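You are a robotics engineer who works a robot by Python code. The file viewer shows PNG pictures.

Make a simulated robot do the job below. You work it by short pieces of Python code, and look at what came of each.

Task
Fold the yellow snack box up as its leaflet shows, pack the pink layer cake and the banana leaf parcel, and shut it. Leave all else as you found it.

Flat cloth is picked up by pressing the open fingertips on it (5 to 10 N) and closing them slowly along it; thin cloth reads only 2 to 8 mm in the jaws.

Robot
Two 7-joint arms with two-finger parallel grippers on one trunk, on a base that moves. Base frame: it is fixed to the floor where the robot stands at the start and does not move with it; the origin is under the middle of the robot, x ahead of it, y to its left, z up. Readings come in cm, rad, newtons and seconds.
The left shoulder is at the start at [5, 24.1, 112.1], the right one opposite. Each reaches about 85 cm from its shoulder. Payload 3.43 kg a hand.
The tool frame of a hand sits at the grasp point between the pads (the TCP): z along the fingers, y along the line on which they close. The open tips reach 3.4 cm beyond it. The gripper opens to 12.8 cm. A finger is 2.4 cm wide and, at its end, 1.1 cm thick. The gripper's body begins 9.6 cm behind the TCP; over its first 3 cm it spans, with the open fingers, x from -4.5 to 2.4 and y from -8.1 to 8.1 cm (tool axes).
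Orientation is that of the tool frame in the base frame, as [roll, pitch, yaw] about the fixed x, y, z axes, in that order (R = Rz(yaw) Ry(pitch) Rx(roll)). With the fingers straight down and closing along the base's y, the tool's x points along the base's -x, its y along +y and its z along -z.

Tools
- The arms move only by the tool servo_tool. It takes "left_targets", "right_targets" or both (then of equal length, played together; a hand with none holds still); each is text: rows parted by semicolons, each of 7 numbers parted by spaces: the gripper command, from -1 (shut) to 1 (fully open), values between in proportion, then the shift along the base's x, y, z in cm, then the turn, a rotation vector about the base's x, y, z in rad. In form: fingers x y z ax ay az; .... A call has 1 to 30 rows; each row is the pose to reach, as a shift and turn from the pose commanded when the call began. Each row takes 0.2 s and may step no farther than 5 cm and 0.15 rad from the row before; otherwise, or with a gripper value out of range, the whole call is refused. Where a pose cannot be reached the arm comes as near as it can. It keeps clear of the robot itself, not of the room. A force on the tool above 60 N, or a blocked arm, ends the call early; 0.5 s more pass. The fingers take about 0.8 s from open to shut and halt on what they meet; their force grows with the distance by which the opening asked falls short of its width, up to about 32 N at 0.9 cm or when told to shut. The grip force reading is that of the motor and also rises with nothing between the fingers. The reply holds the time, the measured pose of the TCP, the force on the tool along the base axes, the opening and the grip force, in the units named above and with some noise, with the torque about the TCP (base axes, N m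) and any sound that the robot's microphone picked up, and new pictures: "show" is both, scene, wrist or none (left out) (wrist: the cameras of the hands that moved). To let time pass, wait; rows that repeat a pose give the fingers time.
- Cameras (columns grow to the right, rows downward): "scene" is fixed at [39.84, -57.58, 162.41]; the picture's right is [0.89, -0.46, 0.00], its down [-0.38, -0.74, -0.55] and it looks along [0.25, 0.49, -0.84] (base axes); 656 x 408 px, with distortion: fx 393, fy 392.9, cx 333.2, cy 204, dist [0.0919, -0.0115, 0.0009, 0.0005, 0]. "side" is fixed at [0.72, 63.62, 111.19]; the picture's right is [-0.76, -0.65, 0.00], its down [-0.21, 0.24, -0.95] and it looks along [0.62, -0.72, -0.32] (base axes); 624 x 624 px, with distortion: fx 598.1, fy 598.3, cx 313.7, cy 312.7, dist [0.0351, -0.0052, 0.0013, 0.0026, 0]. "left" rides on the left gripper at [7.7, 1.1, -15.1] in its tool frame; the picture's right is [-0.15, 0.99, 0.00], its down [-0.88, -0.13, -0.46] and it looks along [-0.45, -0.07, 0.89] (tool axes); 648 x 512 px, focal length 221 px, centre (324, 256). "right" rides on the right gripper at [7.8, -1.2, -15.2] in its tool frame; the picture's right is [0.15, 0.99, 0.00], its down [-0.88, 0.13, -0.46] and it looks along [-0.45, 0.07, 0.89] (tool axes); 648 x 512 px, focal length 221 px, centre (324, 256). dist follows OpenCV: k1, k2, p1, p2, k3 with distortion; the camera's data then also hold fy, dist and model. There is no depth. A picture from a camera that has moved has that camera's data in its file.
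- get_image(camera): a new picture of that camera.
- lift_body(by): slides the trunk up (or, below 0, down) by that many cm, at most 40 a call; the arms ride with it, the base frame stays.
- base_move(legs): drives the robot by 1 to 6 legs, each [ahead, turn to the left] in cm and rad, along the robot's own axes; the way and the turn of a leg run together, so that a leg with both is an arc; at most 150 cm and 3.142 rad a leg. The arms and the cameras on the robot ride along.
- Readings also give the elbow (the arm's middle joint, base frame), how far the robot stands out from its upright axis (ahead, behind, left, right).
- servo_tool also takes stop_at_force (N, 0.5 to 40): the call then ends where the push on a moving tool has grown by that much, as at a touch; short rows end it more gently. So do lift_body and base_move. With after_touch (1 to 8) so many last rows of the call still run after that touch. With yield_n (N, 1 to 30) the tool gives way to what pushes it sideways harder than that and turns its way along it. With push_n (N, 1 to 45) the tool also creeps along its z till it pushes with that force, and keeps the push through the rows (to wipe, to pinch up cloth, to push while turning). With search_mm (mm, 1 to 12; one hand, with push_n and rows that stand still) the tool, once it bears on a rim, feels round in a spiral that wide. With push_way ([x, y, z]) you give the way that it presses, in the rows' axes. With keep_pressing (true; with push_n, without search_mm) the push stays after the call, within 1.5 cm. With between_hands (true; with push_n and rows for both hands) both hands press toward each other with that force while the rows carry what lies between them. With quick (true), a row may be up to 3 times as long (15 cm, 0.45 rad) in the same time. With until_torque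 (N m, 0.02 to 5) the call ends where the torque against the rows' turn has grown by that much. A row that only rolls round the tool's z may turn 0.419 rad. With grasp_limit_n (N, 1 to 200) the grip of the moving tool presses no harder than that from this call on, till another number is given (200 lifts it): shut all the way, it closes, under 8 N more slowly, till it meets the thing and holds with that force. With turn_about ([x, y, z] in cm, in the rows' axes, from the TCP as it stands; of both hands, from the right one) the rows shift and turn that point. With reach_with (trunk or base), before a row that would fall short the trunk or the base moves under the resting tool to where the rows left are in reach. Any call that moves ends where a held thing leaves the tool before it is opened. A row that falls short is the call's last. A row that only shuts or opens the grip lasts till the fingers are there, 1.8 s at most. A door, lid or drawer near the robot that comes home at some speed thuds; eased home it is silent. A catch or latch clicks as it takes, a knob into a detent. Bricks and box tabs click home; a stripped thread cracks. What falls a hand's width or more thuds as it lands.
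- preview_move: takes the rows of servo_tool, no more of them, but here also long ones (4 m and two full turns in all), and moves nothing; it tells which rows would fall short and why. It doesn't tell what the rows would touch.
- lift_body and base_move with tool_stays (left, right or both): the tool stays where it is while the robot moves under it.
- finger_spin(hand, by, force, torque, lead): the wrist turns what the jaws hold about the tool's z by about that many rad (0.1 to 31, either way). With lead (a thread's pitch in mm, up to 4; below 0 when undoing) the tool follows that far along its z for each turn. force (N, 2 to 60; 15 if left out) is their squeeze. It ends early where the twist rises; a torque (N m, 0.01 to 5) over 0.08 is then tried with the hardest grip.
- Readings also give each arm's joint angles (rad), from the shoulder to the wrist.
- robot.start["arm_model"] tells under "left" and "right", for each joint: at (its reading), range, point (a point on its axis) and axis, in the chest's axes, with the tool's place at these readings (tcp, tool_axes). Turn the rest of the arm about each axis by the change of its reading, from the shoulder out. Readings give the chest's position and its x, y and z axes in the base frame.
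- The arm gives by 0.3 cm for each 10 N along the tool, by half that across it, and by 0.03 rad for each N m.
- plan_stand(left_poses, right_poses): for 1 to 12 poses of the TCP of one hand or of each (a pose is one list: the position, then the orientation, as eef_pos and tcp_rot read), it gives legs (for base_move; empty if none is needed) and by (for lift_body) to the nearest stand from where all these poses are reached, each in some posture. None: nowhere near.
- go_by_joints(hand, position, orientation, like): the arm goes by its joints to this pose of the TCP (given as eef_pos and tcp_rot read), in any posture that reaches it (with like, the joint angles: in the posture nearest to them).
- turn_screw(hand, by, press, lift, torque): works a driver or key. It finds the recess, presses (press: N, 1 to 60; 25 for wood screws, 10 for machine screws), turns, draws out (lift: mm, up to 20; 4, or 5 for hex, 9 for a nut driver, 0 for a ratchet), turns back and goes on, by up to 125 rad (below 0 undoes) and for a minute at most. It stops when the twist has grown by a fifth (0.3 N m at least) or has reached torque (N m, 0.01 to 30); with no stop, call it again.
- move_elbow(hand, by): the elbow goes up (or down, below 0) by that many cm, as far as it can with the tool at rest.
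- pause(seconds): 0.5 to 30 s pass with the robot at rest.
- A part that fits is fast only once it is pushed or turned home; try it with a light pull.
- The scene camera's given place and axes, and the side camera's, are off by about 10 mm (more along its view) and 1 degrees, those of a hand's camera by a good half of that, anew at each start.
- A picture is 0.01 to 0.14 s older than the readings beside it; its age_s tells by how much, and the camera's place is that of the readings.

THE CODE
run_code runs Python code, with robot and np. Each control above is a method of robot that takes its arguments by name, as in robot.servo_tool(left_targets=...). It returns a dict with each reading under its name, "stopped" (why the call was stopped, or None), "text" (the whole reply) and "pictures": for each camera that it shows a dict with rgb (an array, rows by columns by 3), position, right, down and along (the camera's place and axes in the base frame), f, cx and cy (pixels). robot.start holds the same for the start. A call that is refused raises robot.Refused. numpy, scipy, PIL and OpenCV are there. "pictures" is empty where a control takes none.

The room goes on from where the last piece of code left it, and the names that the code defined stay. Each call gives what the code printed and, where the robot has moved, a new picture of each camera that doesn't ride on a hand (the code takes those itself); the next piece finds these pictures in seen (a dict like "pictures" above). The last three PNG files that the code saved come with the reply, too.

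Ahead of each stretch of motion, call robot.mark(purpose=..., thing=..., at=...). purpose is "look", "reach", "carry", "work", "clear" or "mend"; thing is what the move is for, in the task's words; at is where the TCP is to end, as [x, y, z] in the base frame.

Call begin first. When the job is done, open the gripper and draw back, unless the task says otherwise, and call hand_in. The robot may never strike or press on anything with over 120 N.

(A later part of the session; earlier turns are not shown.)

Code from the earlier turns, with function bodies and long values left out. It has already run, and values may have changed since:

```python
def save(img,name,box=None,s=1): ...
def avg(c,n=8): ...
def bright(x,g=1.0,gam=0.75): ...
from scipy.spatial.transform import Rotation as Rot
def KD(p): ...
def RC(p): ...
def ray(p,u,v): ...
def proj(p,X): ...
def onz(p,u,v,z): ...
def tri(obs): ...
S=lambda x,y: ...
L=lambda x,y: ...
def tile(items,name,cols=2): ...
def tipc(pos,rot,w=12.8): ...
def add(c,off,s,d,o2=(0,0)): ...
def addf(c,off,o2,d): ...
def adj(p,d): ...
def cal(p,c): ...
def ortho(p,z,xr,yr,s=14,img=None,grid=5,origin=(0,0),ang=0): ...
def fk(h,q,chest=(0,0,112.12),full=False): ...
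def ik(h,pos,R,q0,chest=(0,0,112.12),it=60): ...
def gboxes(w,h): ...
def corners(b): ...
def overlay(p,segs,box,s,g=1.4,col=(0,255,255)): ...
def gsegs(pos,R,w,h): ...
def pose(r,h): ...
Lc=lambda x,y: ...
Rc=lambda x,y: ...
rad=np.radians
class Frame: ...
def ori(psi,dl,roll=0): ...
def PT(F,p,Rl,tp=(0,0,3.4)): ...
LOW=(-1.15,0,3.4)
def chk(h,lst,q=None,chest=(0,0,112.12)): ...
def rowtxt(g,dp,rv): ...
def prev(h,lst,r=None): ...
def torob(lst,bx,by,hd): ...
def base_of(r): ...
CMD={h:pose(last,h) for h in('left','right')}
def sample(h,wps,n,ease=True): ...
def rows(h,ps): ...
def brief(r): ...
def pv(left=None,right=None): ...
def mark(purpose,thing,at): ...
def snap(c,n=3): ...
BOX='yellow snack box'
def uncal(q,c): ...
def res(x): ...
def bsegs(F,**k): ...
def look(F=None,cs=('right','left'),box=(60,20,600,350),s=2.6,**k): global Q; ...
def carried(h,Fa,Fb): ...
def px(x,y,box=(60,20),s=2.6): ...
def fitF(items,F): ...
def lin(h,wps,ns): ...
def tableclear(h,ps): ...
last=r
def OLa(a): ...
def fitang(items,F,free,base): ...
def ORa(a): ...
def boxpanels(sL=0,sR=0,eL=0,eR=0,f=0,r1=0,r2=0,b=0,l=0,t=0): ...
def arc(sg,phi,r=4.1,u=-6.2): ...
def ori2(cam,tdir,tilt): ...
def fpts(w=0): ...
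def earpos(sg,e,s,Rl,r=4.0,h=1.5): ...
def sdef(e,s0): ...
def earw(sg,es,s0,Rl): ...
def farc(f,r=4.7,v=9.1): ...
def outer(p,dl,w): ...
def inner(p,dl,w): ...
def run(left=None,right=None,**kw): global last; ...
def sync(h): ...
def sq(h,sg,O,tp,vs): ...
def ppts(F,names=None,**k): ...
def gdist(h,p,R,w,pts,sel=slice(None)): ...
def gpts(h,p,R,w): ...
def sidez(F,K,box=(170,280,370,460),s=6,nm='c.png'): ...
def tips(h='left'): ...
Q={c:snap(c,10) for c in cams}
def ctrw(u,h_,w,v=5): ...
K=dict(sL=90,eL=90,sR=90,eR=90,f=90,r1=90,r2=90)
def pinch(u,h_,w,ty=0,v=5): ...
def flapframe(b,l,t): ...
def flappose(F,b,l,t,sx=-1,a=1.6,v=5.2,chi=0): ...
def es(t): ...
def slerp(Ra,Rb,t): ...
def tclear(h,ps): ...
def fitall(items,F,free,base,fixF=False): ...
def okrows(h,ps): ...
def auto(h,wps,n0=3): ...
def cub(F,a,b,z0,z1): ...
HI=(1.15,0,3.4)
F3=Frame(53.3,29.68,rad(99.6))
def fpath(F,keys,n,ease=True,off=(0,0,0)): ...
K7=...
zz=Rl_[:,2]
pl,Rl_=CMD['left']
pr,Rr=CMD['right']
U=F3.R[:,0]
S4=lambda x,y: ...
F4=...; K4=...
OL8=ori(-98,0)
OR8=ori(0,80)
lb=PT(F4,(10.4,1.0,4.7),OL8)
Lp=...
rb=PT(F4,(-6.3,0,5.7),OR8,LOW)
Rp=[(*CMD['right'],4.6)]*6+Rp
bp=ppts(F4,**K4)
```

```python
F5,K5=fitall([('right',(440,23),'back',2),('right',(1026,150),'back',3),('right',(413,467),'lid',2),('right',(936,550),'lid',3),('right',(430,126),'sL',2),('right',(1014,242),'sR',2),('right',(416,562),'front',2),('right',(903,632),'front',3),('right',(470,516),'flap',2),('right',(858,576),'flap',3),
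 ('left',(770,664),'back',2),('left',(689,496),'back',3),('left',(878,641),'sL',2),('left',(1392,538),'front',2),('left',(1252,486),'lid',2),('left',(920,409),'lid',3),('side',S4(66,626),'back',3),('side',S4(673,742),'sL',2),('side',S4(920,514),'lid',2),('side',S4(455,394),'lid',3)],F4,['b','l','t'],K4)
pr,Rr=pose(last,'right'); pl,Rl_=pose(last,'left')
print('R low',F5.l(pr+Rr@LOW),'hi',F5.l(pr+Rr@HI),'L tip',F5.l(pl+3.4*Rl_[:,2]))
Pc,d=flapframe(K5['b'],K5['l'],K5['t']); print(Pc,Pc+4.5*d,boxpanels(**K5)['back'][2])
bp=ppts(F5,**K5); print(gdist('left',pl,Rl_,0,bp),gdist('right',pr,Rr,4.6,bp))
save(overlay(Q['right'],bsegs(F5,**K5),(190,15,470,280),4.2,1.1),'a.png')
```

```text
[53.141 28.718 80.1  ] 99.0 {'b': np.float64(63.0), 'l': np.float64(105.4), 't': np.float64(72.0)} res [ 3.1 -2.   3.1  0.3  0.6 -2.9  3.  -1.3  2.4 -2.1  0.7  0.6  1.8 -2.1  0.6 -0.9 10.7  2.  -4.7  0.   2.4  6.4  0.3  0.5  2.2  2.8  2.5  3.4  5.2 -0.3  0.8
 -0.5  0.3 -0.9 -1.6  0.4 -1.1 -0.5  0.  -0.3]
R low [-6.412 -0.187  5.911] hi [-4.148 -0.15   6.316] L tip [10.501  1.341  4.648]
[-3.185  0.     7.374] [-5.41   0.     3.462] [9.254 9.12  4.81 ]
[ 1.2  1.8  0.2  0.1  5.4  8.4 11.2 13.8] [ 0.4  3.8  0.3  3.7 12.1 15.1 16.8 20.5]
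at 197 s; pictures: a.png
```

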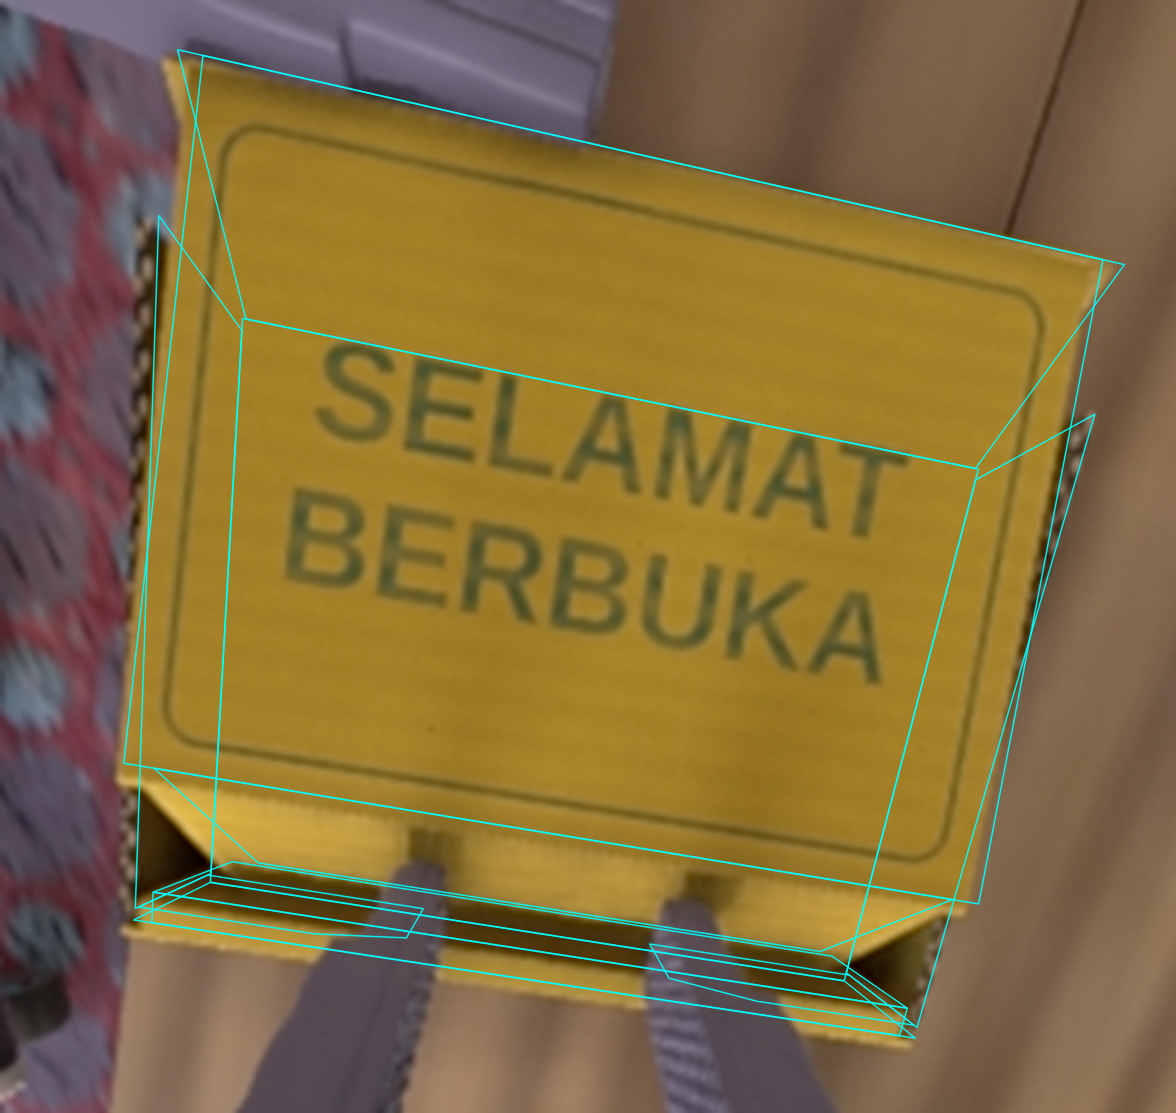

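```python
pr,Rr=CMD['right']
mark('mend',BOX,pr-[0,0,.5])
run(right=[(pr-[0,0,.5],Rr,4.6),(pr-[0,0,.9],Rr,4.6),(pr-[0,0,1.15],Rr,4.6)])
print('R low',F5.l(pose(last,'right')[0]+pose(last,'right')[1]@LOW))
def strad(F,uA,zA,phi,w,v=-1,yaw=0):
    c=np.array([-np.cos(rad(phi)),0,np.sin(rad(phi))]); x=np.array([np.sin(rad(phi)),0,np.cos(rad(phi))]); z=np.array([0,-1.,0])
    Rl=Rot.from_euler('z',rad(yaw)).as_matrix()@np.stack([x,np.cross(z,x),z],1)
    return (*PT(F,np.array([uA,v,zA])+c*w/2,Rl),w)
F5=Frame(53.1,28.7,rad(99.4))
Lp=[strad(F5,11.1,4.9,1,0,1.2,-7),strad(F5,11.7,6.0,5,0,.9,-5),strad(F5,11.9,7.0,10,1,.5,-3),strad(F5,11.9,7.1,15,3.5,0,-1),strad(F5,11.9,7.0,19,6,-.5,0),strad(F5,11.9,6.8,21,8,-1,0),strad(F5,11.9,6.5,21,9,-1,0),strad(F5,11.7,6.0,21,9,-1,0)]
print([float(gdist('left',*a,bp).min()) for a in Lp],tclear('left',Lp),okrows('left',Lp))
if 4<last['right_wrist_force'][2]<20 and pv(Lp):
    mark('mend',BOX,Lp[-1][0]); run(Lp)
look(F5,**K5); sidez(F5,K5,(0,220,330,480),4)
```

```text
right off by [ 0.04 -0.11  0.87] 0.008 q [1.497, 0.117, -1.41, 0.948, -1.634, 1.494, -0.503]
time: 197.4
left_eef_pos: [46.81, 38.63, 84.74]
left_tcp_rot: [-0.879, -1.567, -2.227]
left_wrist_force: [0.8, 1.3, -0.9]
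left_moment: [0.0, 0.01, 0.0]
left_gripper_width: 0.0
left_gripper_force: 24.4
right_eef_pos: [54.06, 22.96, 89.07]
right_tcp_rot: [3.14, -0.18, 1.745]
right_wrist_force: [0.7, -3.0, 15.5]
right_moment: [-0.09, -0.04, -0.03]
right_gripper_width: 4.58
right_gripper_force: 0.1
right joints allow a turn about the tool's z of: [3.491, -2.443]
R low [-6.353 -0.024  5.419]
[0.7, 1.0, 1.3, 1.7, 2.2, 2.2, 2.2, 1.8] 2.77 True
preview: every row is in reach
left off by [-0.13  0.02  0.14] 0.009 q [1.18, 0.717, -1.909, 1.815, -0.766, -1.079, -0.658]
time: 200.3
left_eef_pos: [49.38, 35.73, 87.85]
left_tcp_rot: [1.554, -1.21, 1.748]
left_wrist_force: [0.6, -0.4, -0.7]
left_moment: [-0.02, 0.02, 0.0]
left_gripper_width: 9.01
left_gripper_force: 0.1
right_eef_pos: [54.06, 22.98, 89.07]
right_tcp_rot: [3.14, -0.178, 1.744]
right_wrist_force: [2.2, -2.5, 15.5]
right_moment: [-0.14, -0.05, -0.03]
right_gripper_width: 4.58
right_gripper_force: 0.1
left joints allow a turn about the tool's z of: [2.618, -6.109]
at 200 s; pictures: scene, side, a.png, b.png, c.png
```

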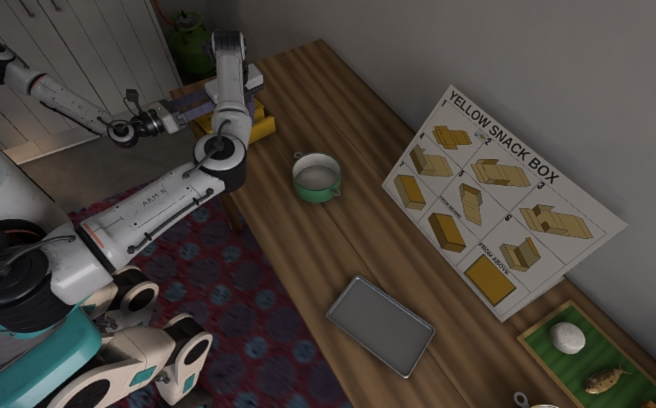

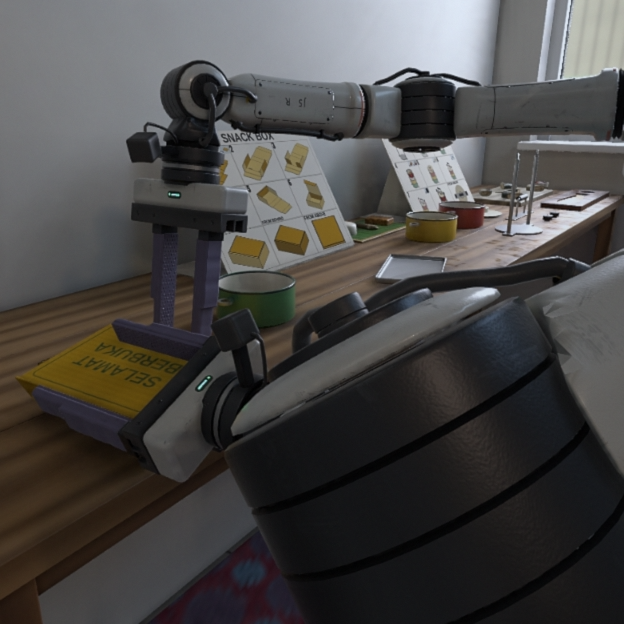

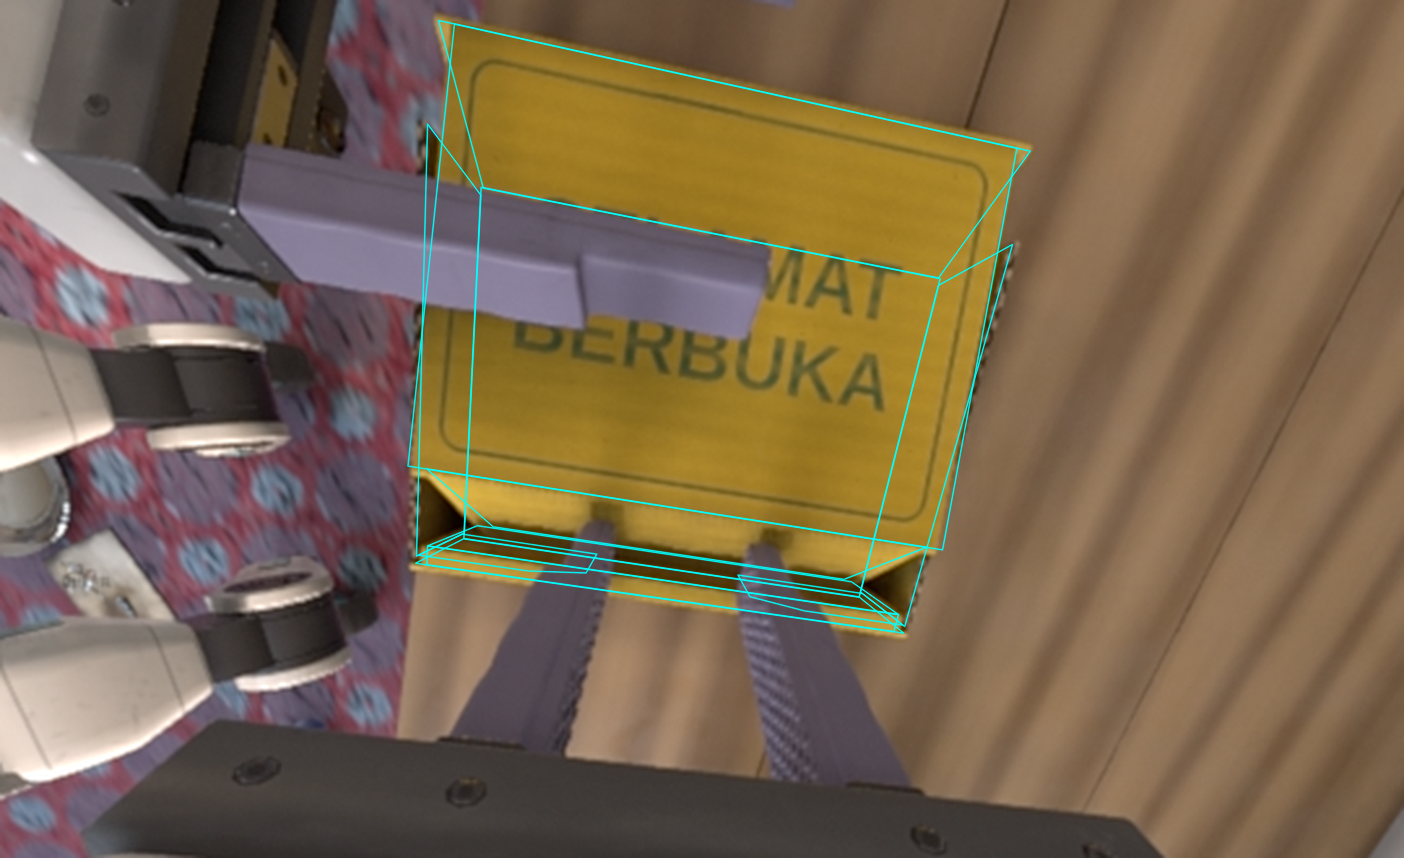

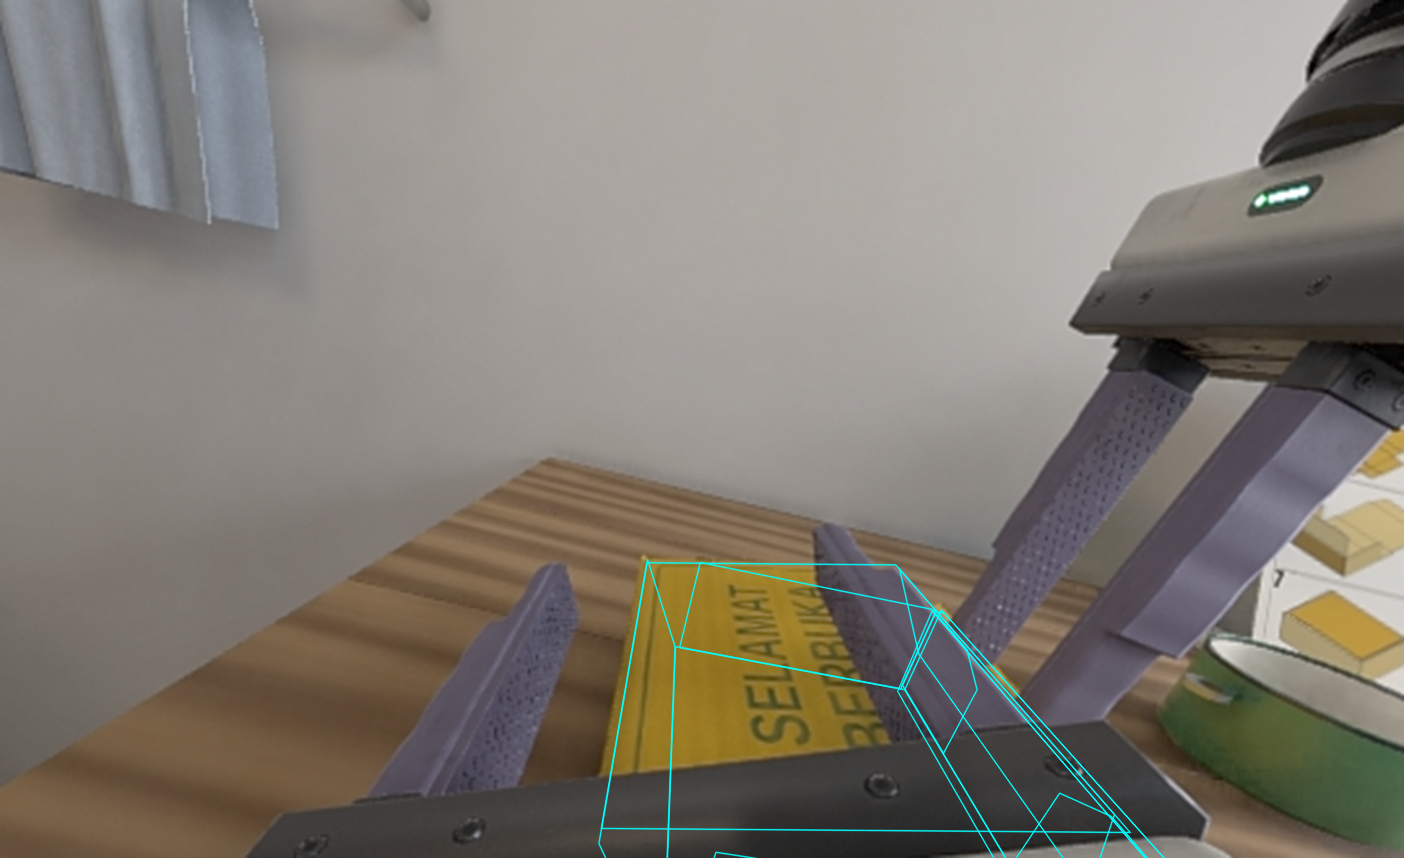

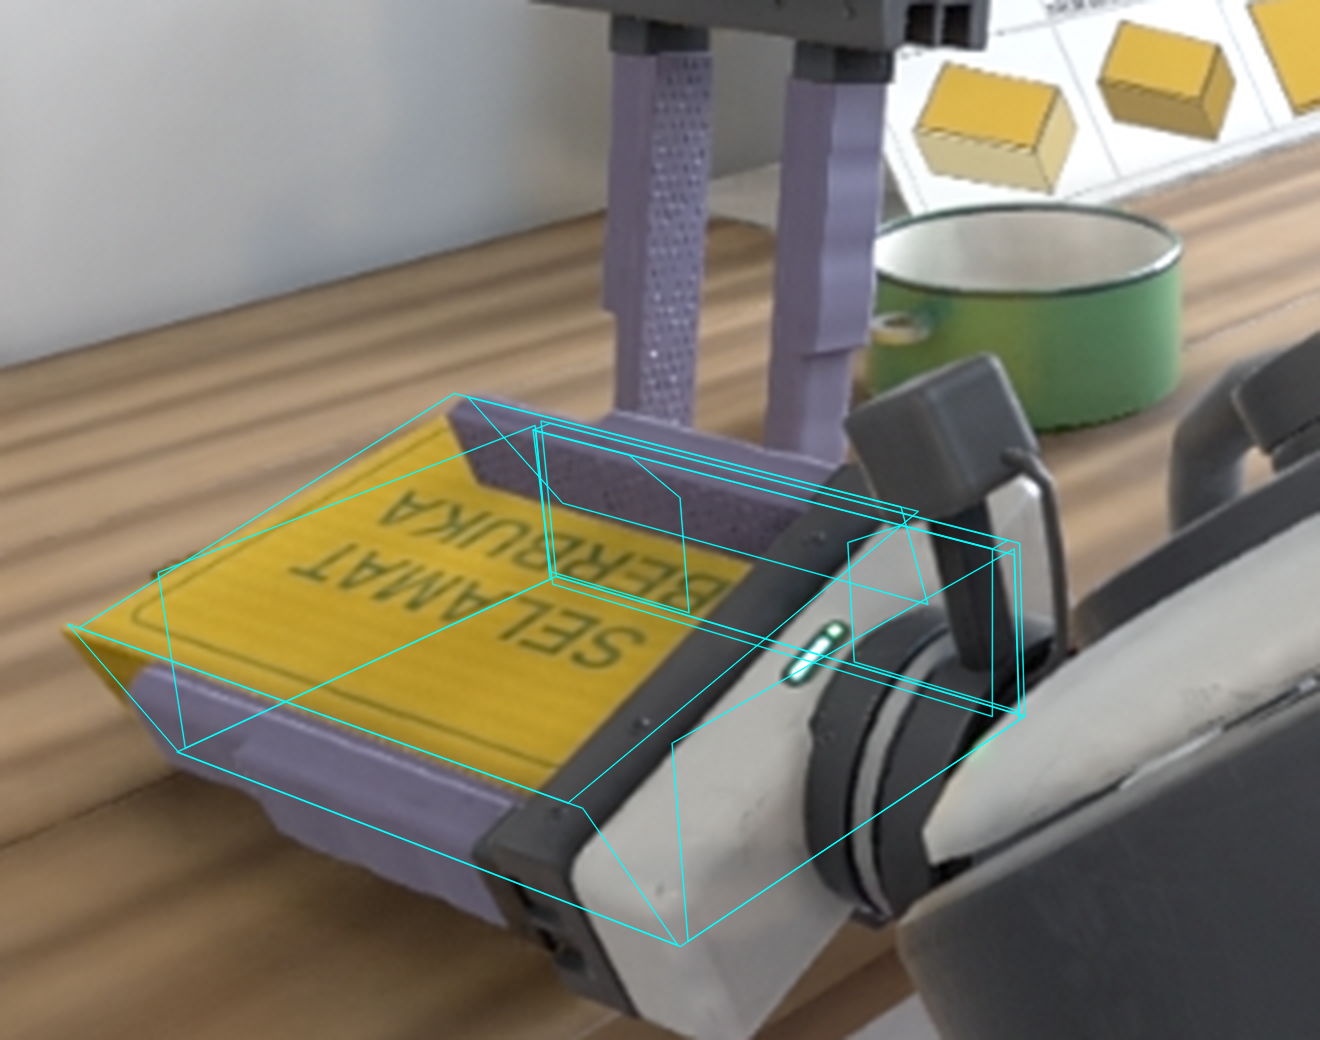

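```python
sync('left')
Lp=sample('left',[strad(F5,9.6,4.65,21,9)],4)
mark('mend',BOX,Lp[-1][0]); run(Lp)
fb=PT(F5,(-7.45,1.0,3.9),OR8,HI)
Rp=sample('right',[(*PT(F5,(-4.3,0,6.6),OR8,HI),4.6),(*PT(F5,(-7.0,.6,6.7),OR8,HI),6),(*PT(F5,(-8.3,.9,5.8),OR8,HI),7),(*PT(F5,(-8.0,1.0,3.9),OR8,HI),7)],11)
print([float(gdist('right',*a,bp).min()) for a in Rp])
if pv(right=Rp):
    mark('mend',BOX,Rp[-1][0]); run(right=Rp); sync('right')
look(F5,**K5); sidez(F5,K5,(0,220,330,480),4)
```

```text
left off by [ 0.02  0.11 -0.26] 0.005 q [1.134, 0.648, -1.902, 1.772, -0.773, -1.114, -0.665]
time: 201.5
left_eef_pos: [49.87, 33.74, 86.1]
left_tcp_rot: [1.563, -1.202, 1.738]
left_wrist_force: [-0.1, 0.0, -0.4]
left_moment: [-0.02, 0.01, 0.0]
left_gripper_width: 9.01
left_gripper_force: 0.0
right_eef_pos: [54.06, 22.98, 89.07]
right_tcp_rot: [3.14, -0.178, 1.744]
right_wrist_force: [1.2, -1.8, 15.7]
right_moment: [-0.13, -0.05, -0.03]
right_gripper_width: 4.58
right_gripper_force: 0.1
left joints allow a turn about the tool's z of: [2.793, -5.934]
[-0.1, 0.3, 0.6, 1.1, 1.3, 1.4, 1.5, 1.5, 1.4, 1.3, 1.1]
preview: every row is in reach
right off by [ 0.09 -0.13  0.13] 0.007 q [1.452, 0.278, -1.421, 1.175, -1.648, 1.471, -0.429]
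time: 204.2
left_eef_pos: [49.94, 33.63, 86.02]
left_tcp_rot: [1.572, -1.2, 1.737]
left_wrist_force: [-0.7, -0.6, 1.4]
left_moment: [-0.04, -0.01, -0.02]
left_gripper_width: 9.01
left_gripper_force: 0.0
right_eef_pos: [53.79, 18.81, 87.28]
right_tcp_rot: [3.141, -0.18, 1.731]
right_wrist_force: [1.0, -0.8, 0.9]
right_moment: [0.0, 0.0, 0.01]
right_gripper_width: 6.97
right_gripper_force: 0.1
right joints allow a turn about the tool's z of: [3.491, -2.443]
at 204 s; pictures: scene, side, a.png, b.png, c.png
```

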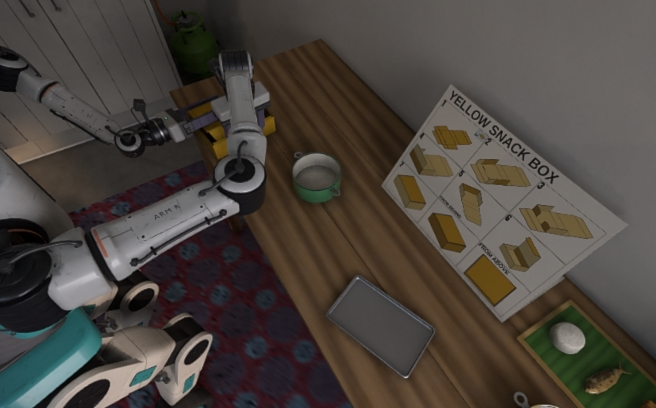

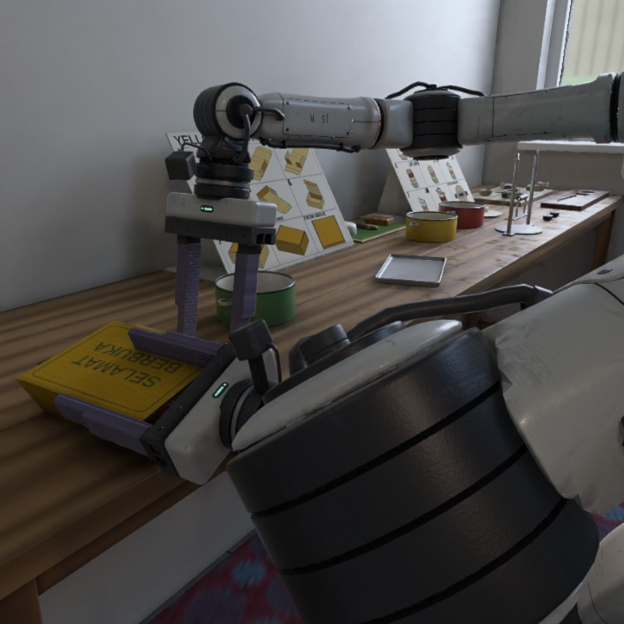

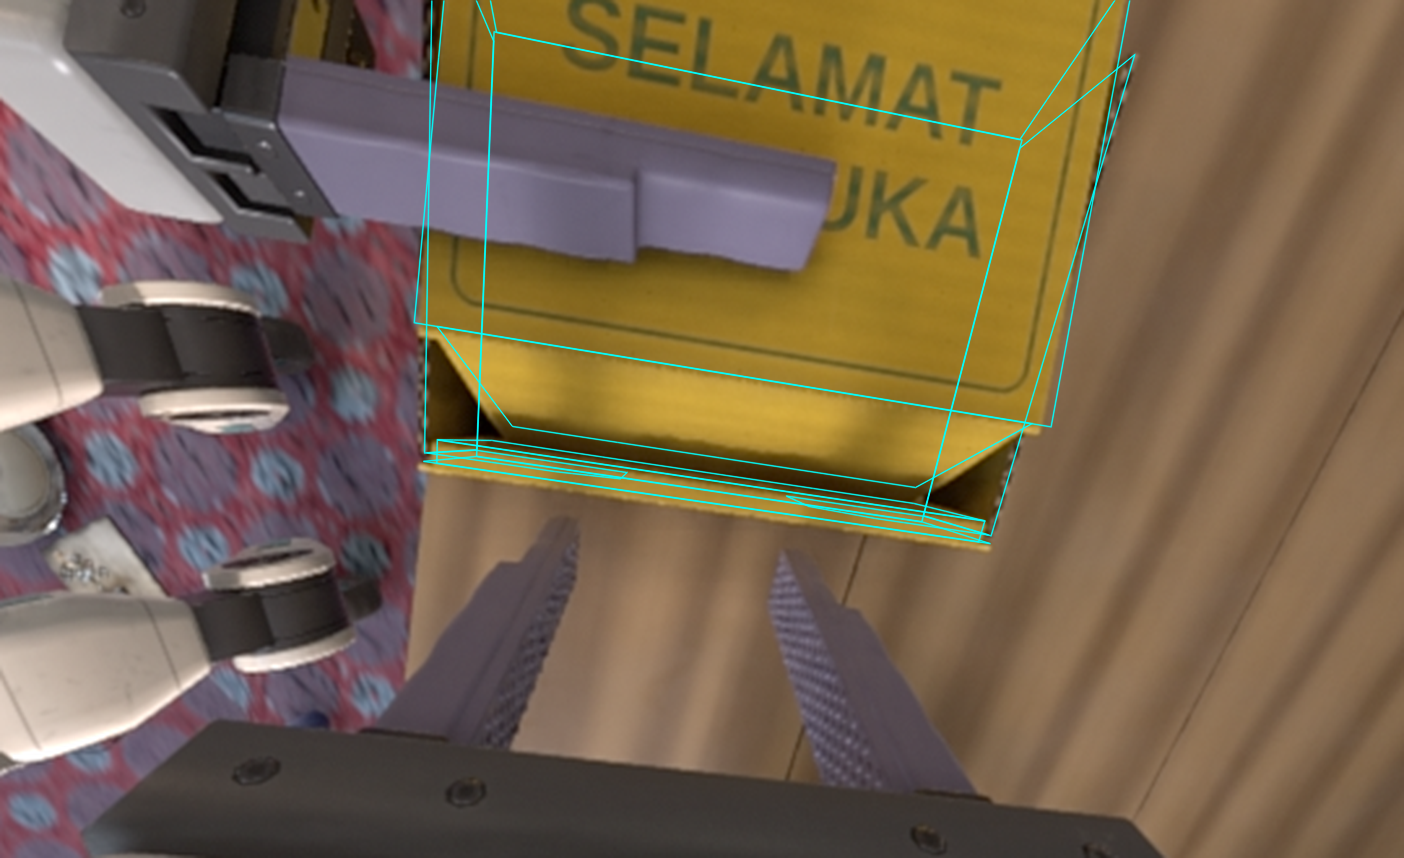

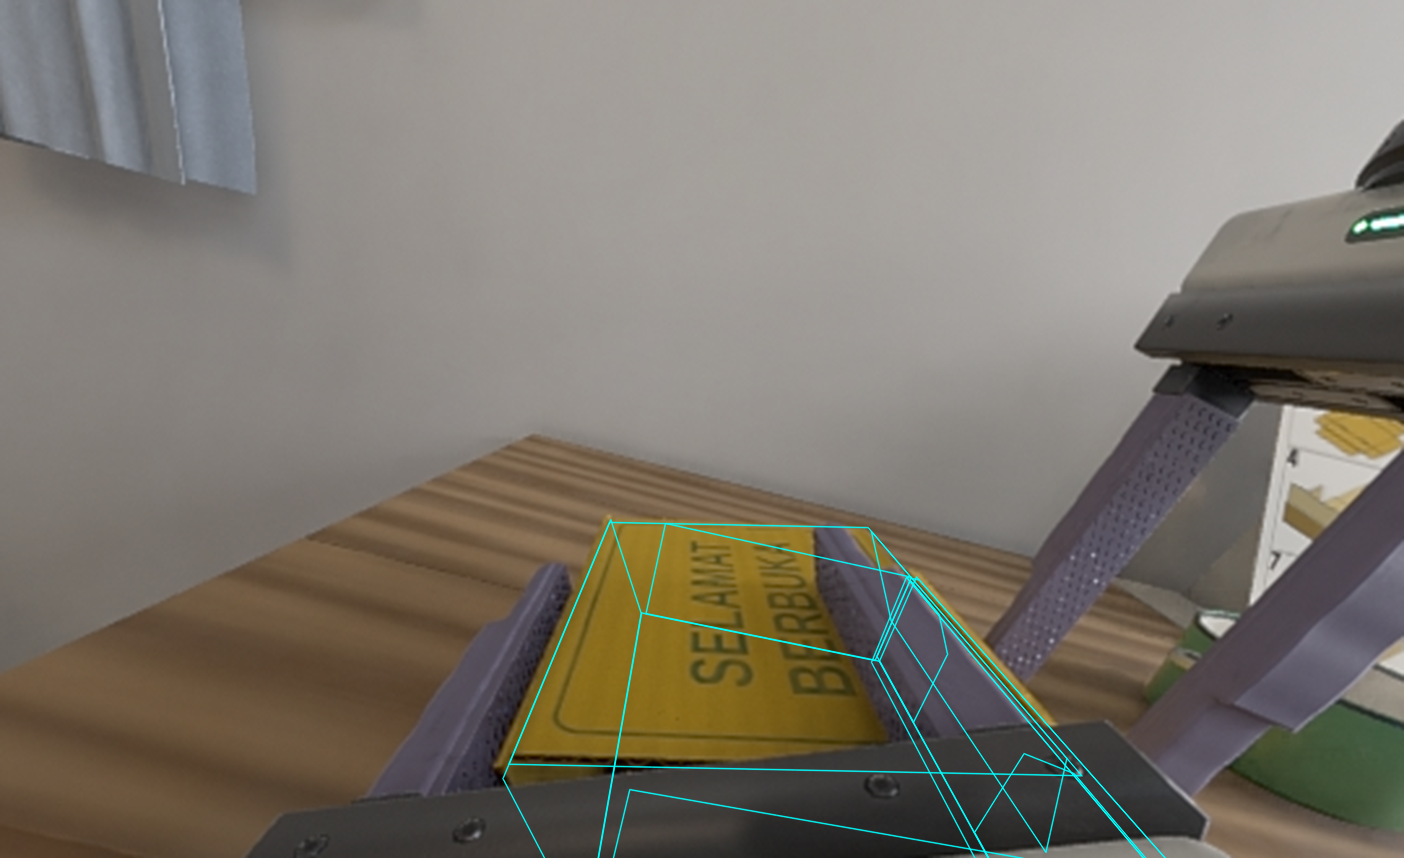

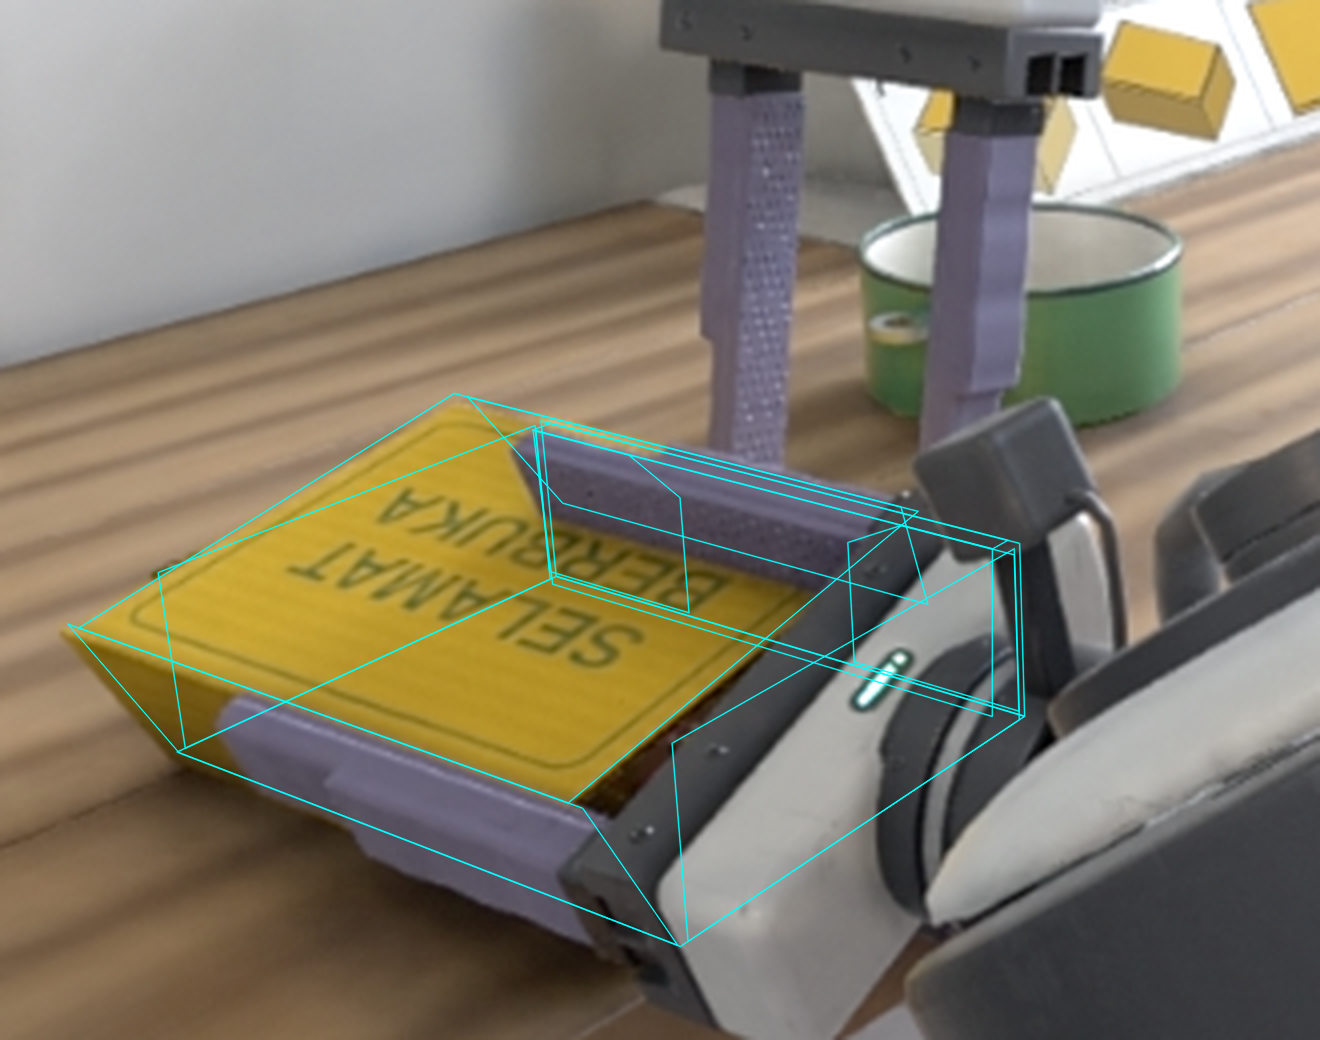

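```python
sync('left')
fb=PT(F5,(-7.0,1.0,3.9),OR8,HI)
Rp=sample('right',[(*fb,7)],2); 
Lp=sample('left',[strad(F5,8.4,4.75,16.5,9),strad(F5,7.0,4.85,12,9)],8,ease=False)
Rp+= [Rp[-1]]*6
mark('work',BOX,Lp[-1][0]); run(Lp,Rp,stop_at_force=14)
def where(F):
    pr,Rr=pose(last,'right'); pl,Rl_=pose(last,'left'); w=last['left_gripper_width']
    print('R hi',F.l(pr+Rr@HI),'L pads lower edges',[F.l(pl+Rl_@[-1.2,s*w/2,0]).round(2) for s in(1,-1)])
where(F5)
KS=dict(K,b=90,l=90,t=90)
look(F5,**KS); sidez(F5,KS,(0,220,330,480),4)
```

```text
left off by [0.16 0.24 0.17] 0.007 q [1.162, 0.574, -1.946, 1.773, -0.719, -1.183, -0.852]
right off by [ 0.05 -0.03  0.04] 0.009 q [1.457, 0.236, -1.424, 1.126, -1.648, 1.48, -0.435]
time: 206.3
left_eef_pos: [50.47, 31.11, 86.06]
left_tcp_rot: [1.59, -1.367, 1.716]
left_wrist_force: [-0.1, 3.6, -0.5]
left_moment: [0.0, 0.01, 0.07]
left_gripper_width: 9.05
left_gripper_force: 1.2
right_eef_pos: [53.59, 19.9, 87.19]
right_tcp_rot: [-3.136, -0.167, 1.733]
right_wrist_force: [0.7, -3.3, 0.3]
right_moment: [-0.07, -0.01, 0.04]
right_gripper_width: 6.97
right_gripper_force: 0.1
left joints allow a turn about the tool's z of: [2.618, -5.585]
right joints allow a turn about the tool's z of: [3.491, -2.443]
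R hi [-7.063  0.97   3.929] L pads lower edges [array([-1.87,  2.2 ,  5.7 ]), array([7.  , 2.21, 3.87])]
at 206 s; pictures: scene, side, a.png, b.png, c.png
```

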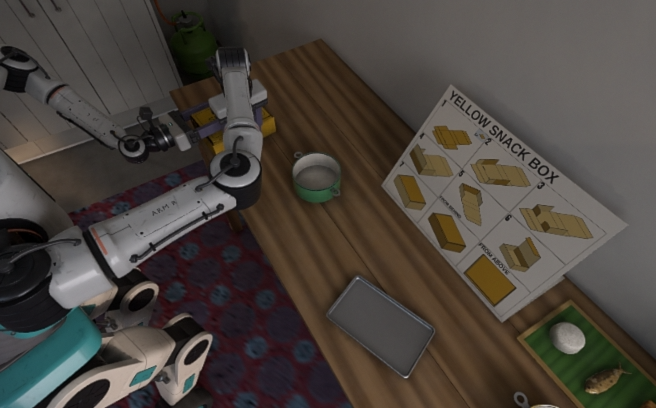

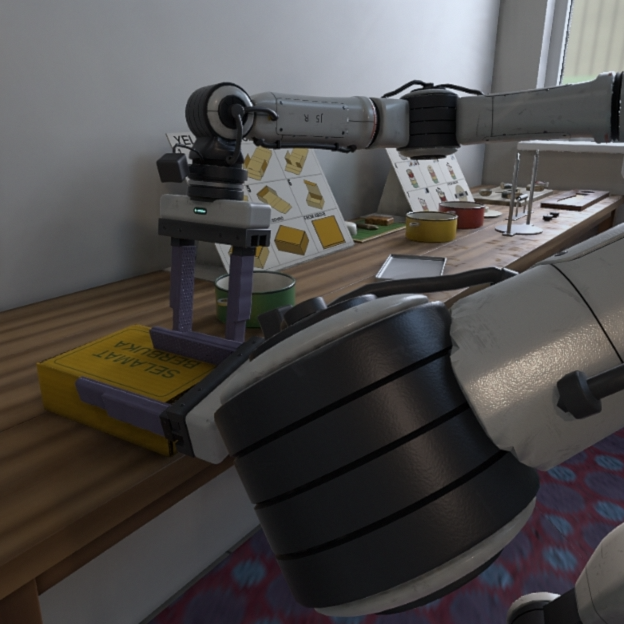

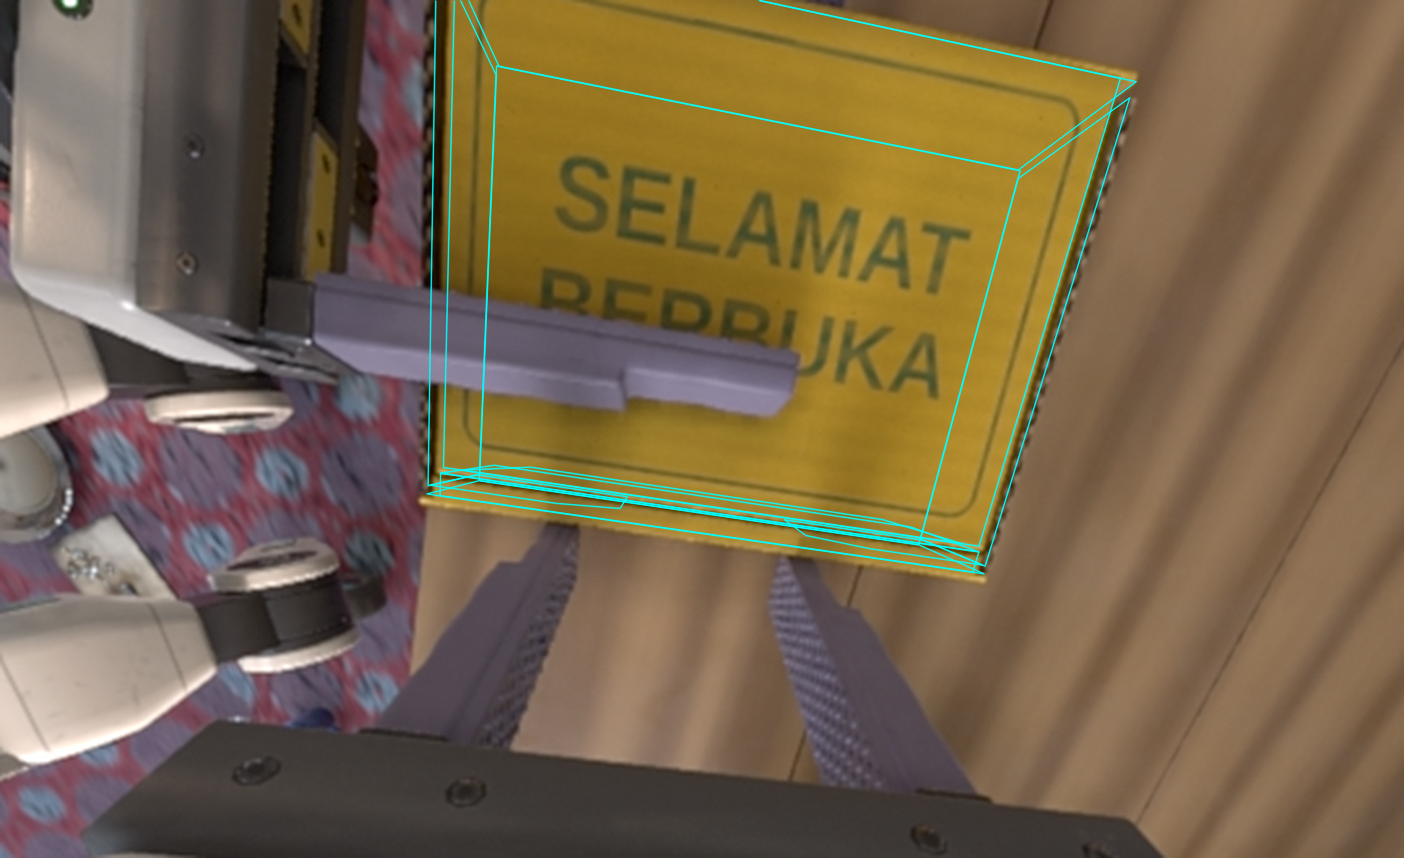

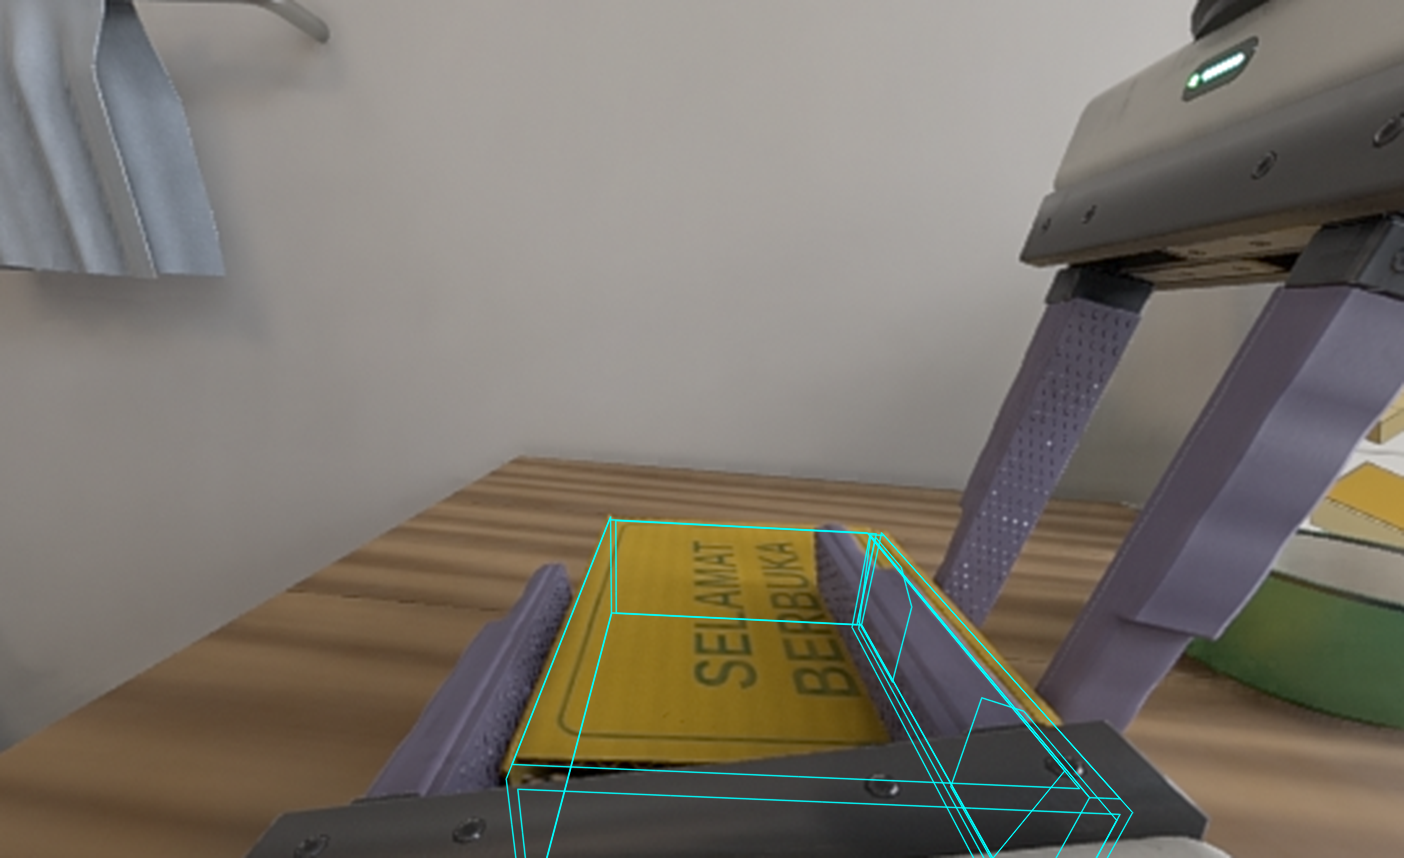

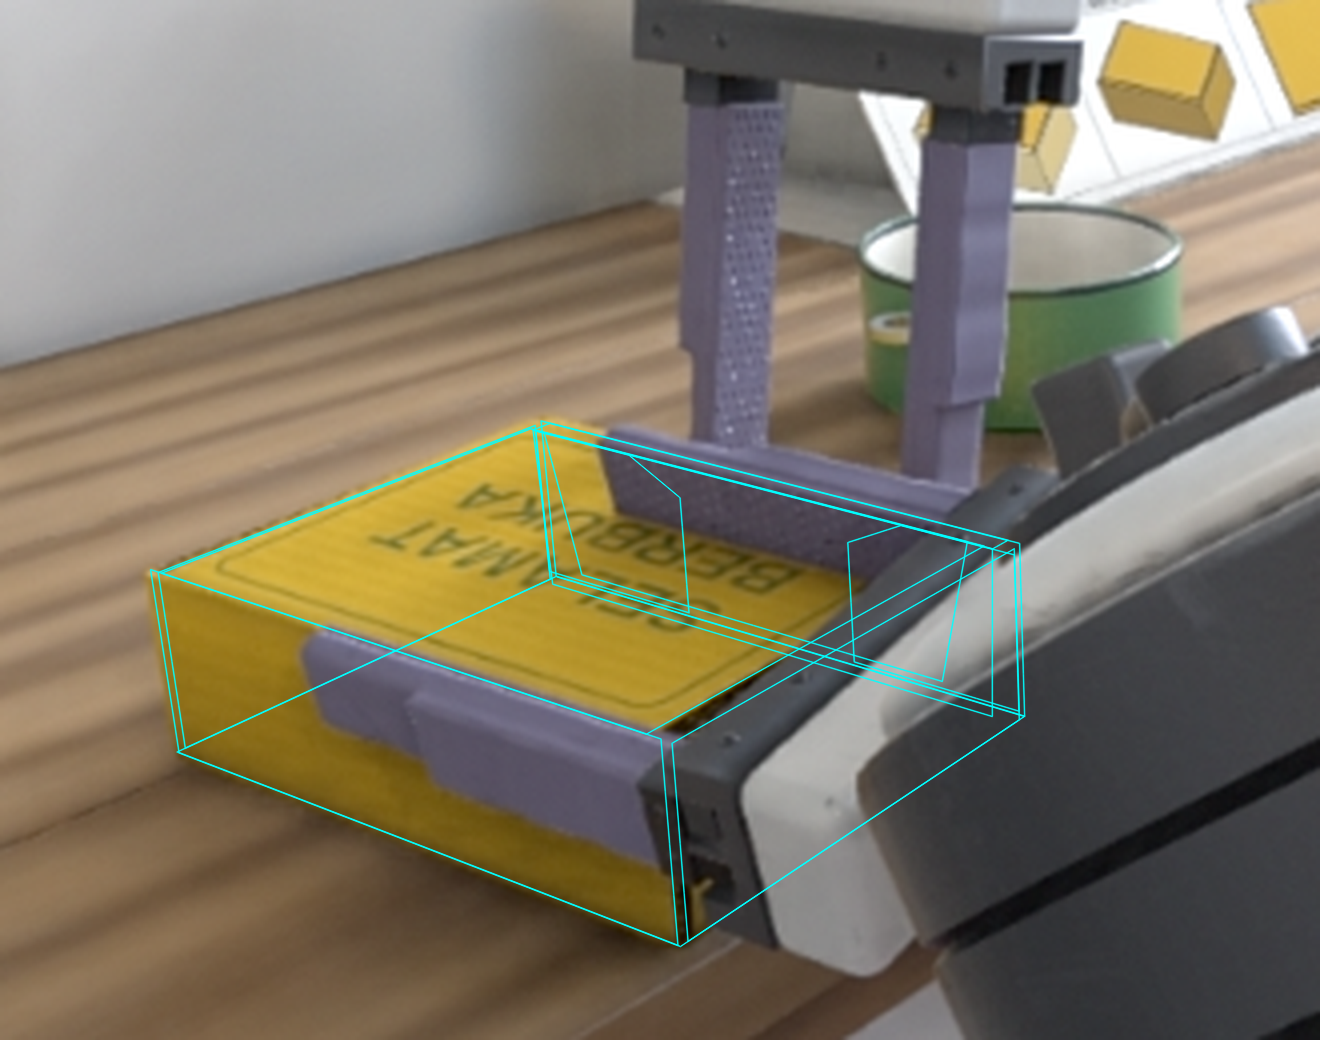

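```python
Lp=sample('left',[strad(F5,6.65,4.6,11.3,9)],3,ease=False)
mark('work',BOX,Lp[-1][0]); run(Lp+[Lp[-1]]*2)
where(F5)
look(None); sidez(None,KS,(0,220,330,480),4)
```

```text
left off by [-0.03  0.57  0.35] 0.009 q [1.159, 0.565, -1.946, 1.766, -0.719, -1.192, -0.864]
time: 207.5
left_eef_pos: [50.34, 31.09, 85.93]
left_tcp_rot: [1.574, -1.381, 1.737]
left_wrist_force: [-2.6, 6.3, 5.8]
left_mean force: [-1.99, 6.35, 5.34]
left_moment: [0.07, 0.1, -0.13]
left_gripper_width: 9.06
left_gripper_force: 2.6
right_eef_pos: [53.57, 19.86, 87.2]
right_tcp_rot: [-3.136, -0.165, 1.735]
right_wrist_force: [-0.4, -3.9, 0.2]
right_mean force: [0.96, -3.69, -0.04]
right_moment: [-0.13, -0.03, 0.14]
right_gripper_width: 6.97
right_gripper_force: 0.2
left joints allow a turn about the tool's z of: [2.443, -5.585]
R hi [-7.105  0.999  3.935] L pads lower edges [array([-1.87,  2.31,  5.51]), array([7.03, 2.36, 3.8 ])]
at 208 s; pictures: scene, side, a.png, b.png, c.png
```

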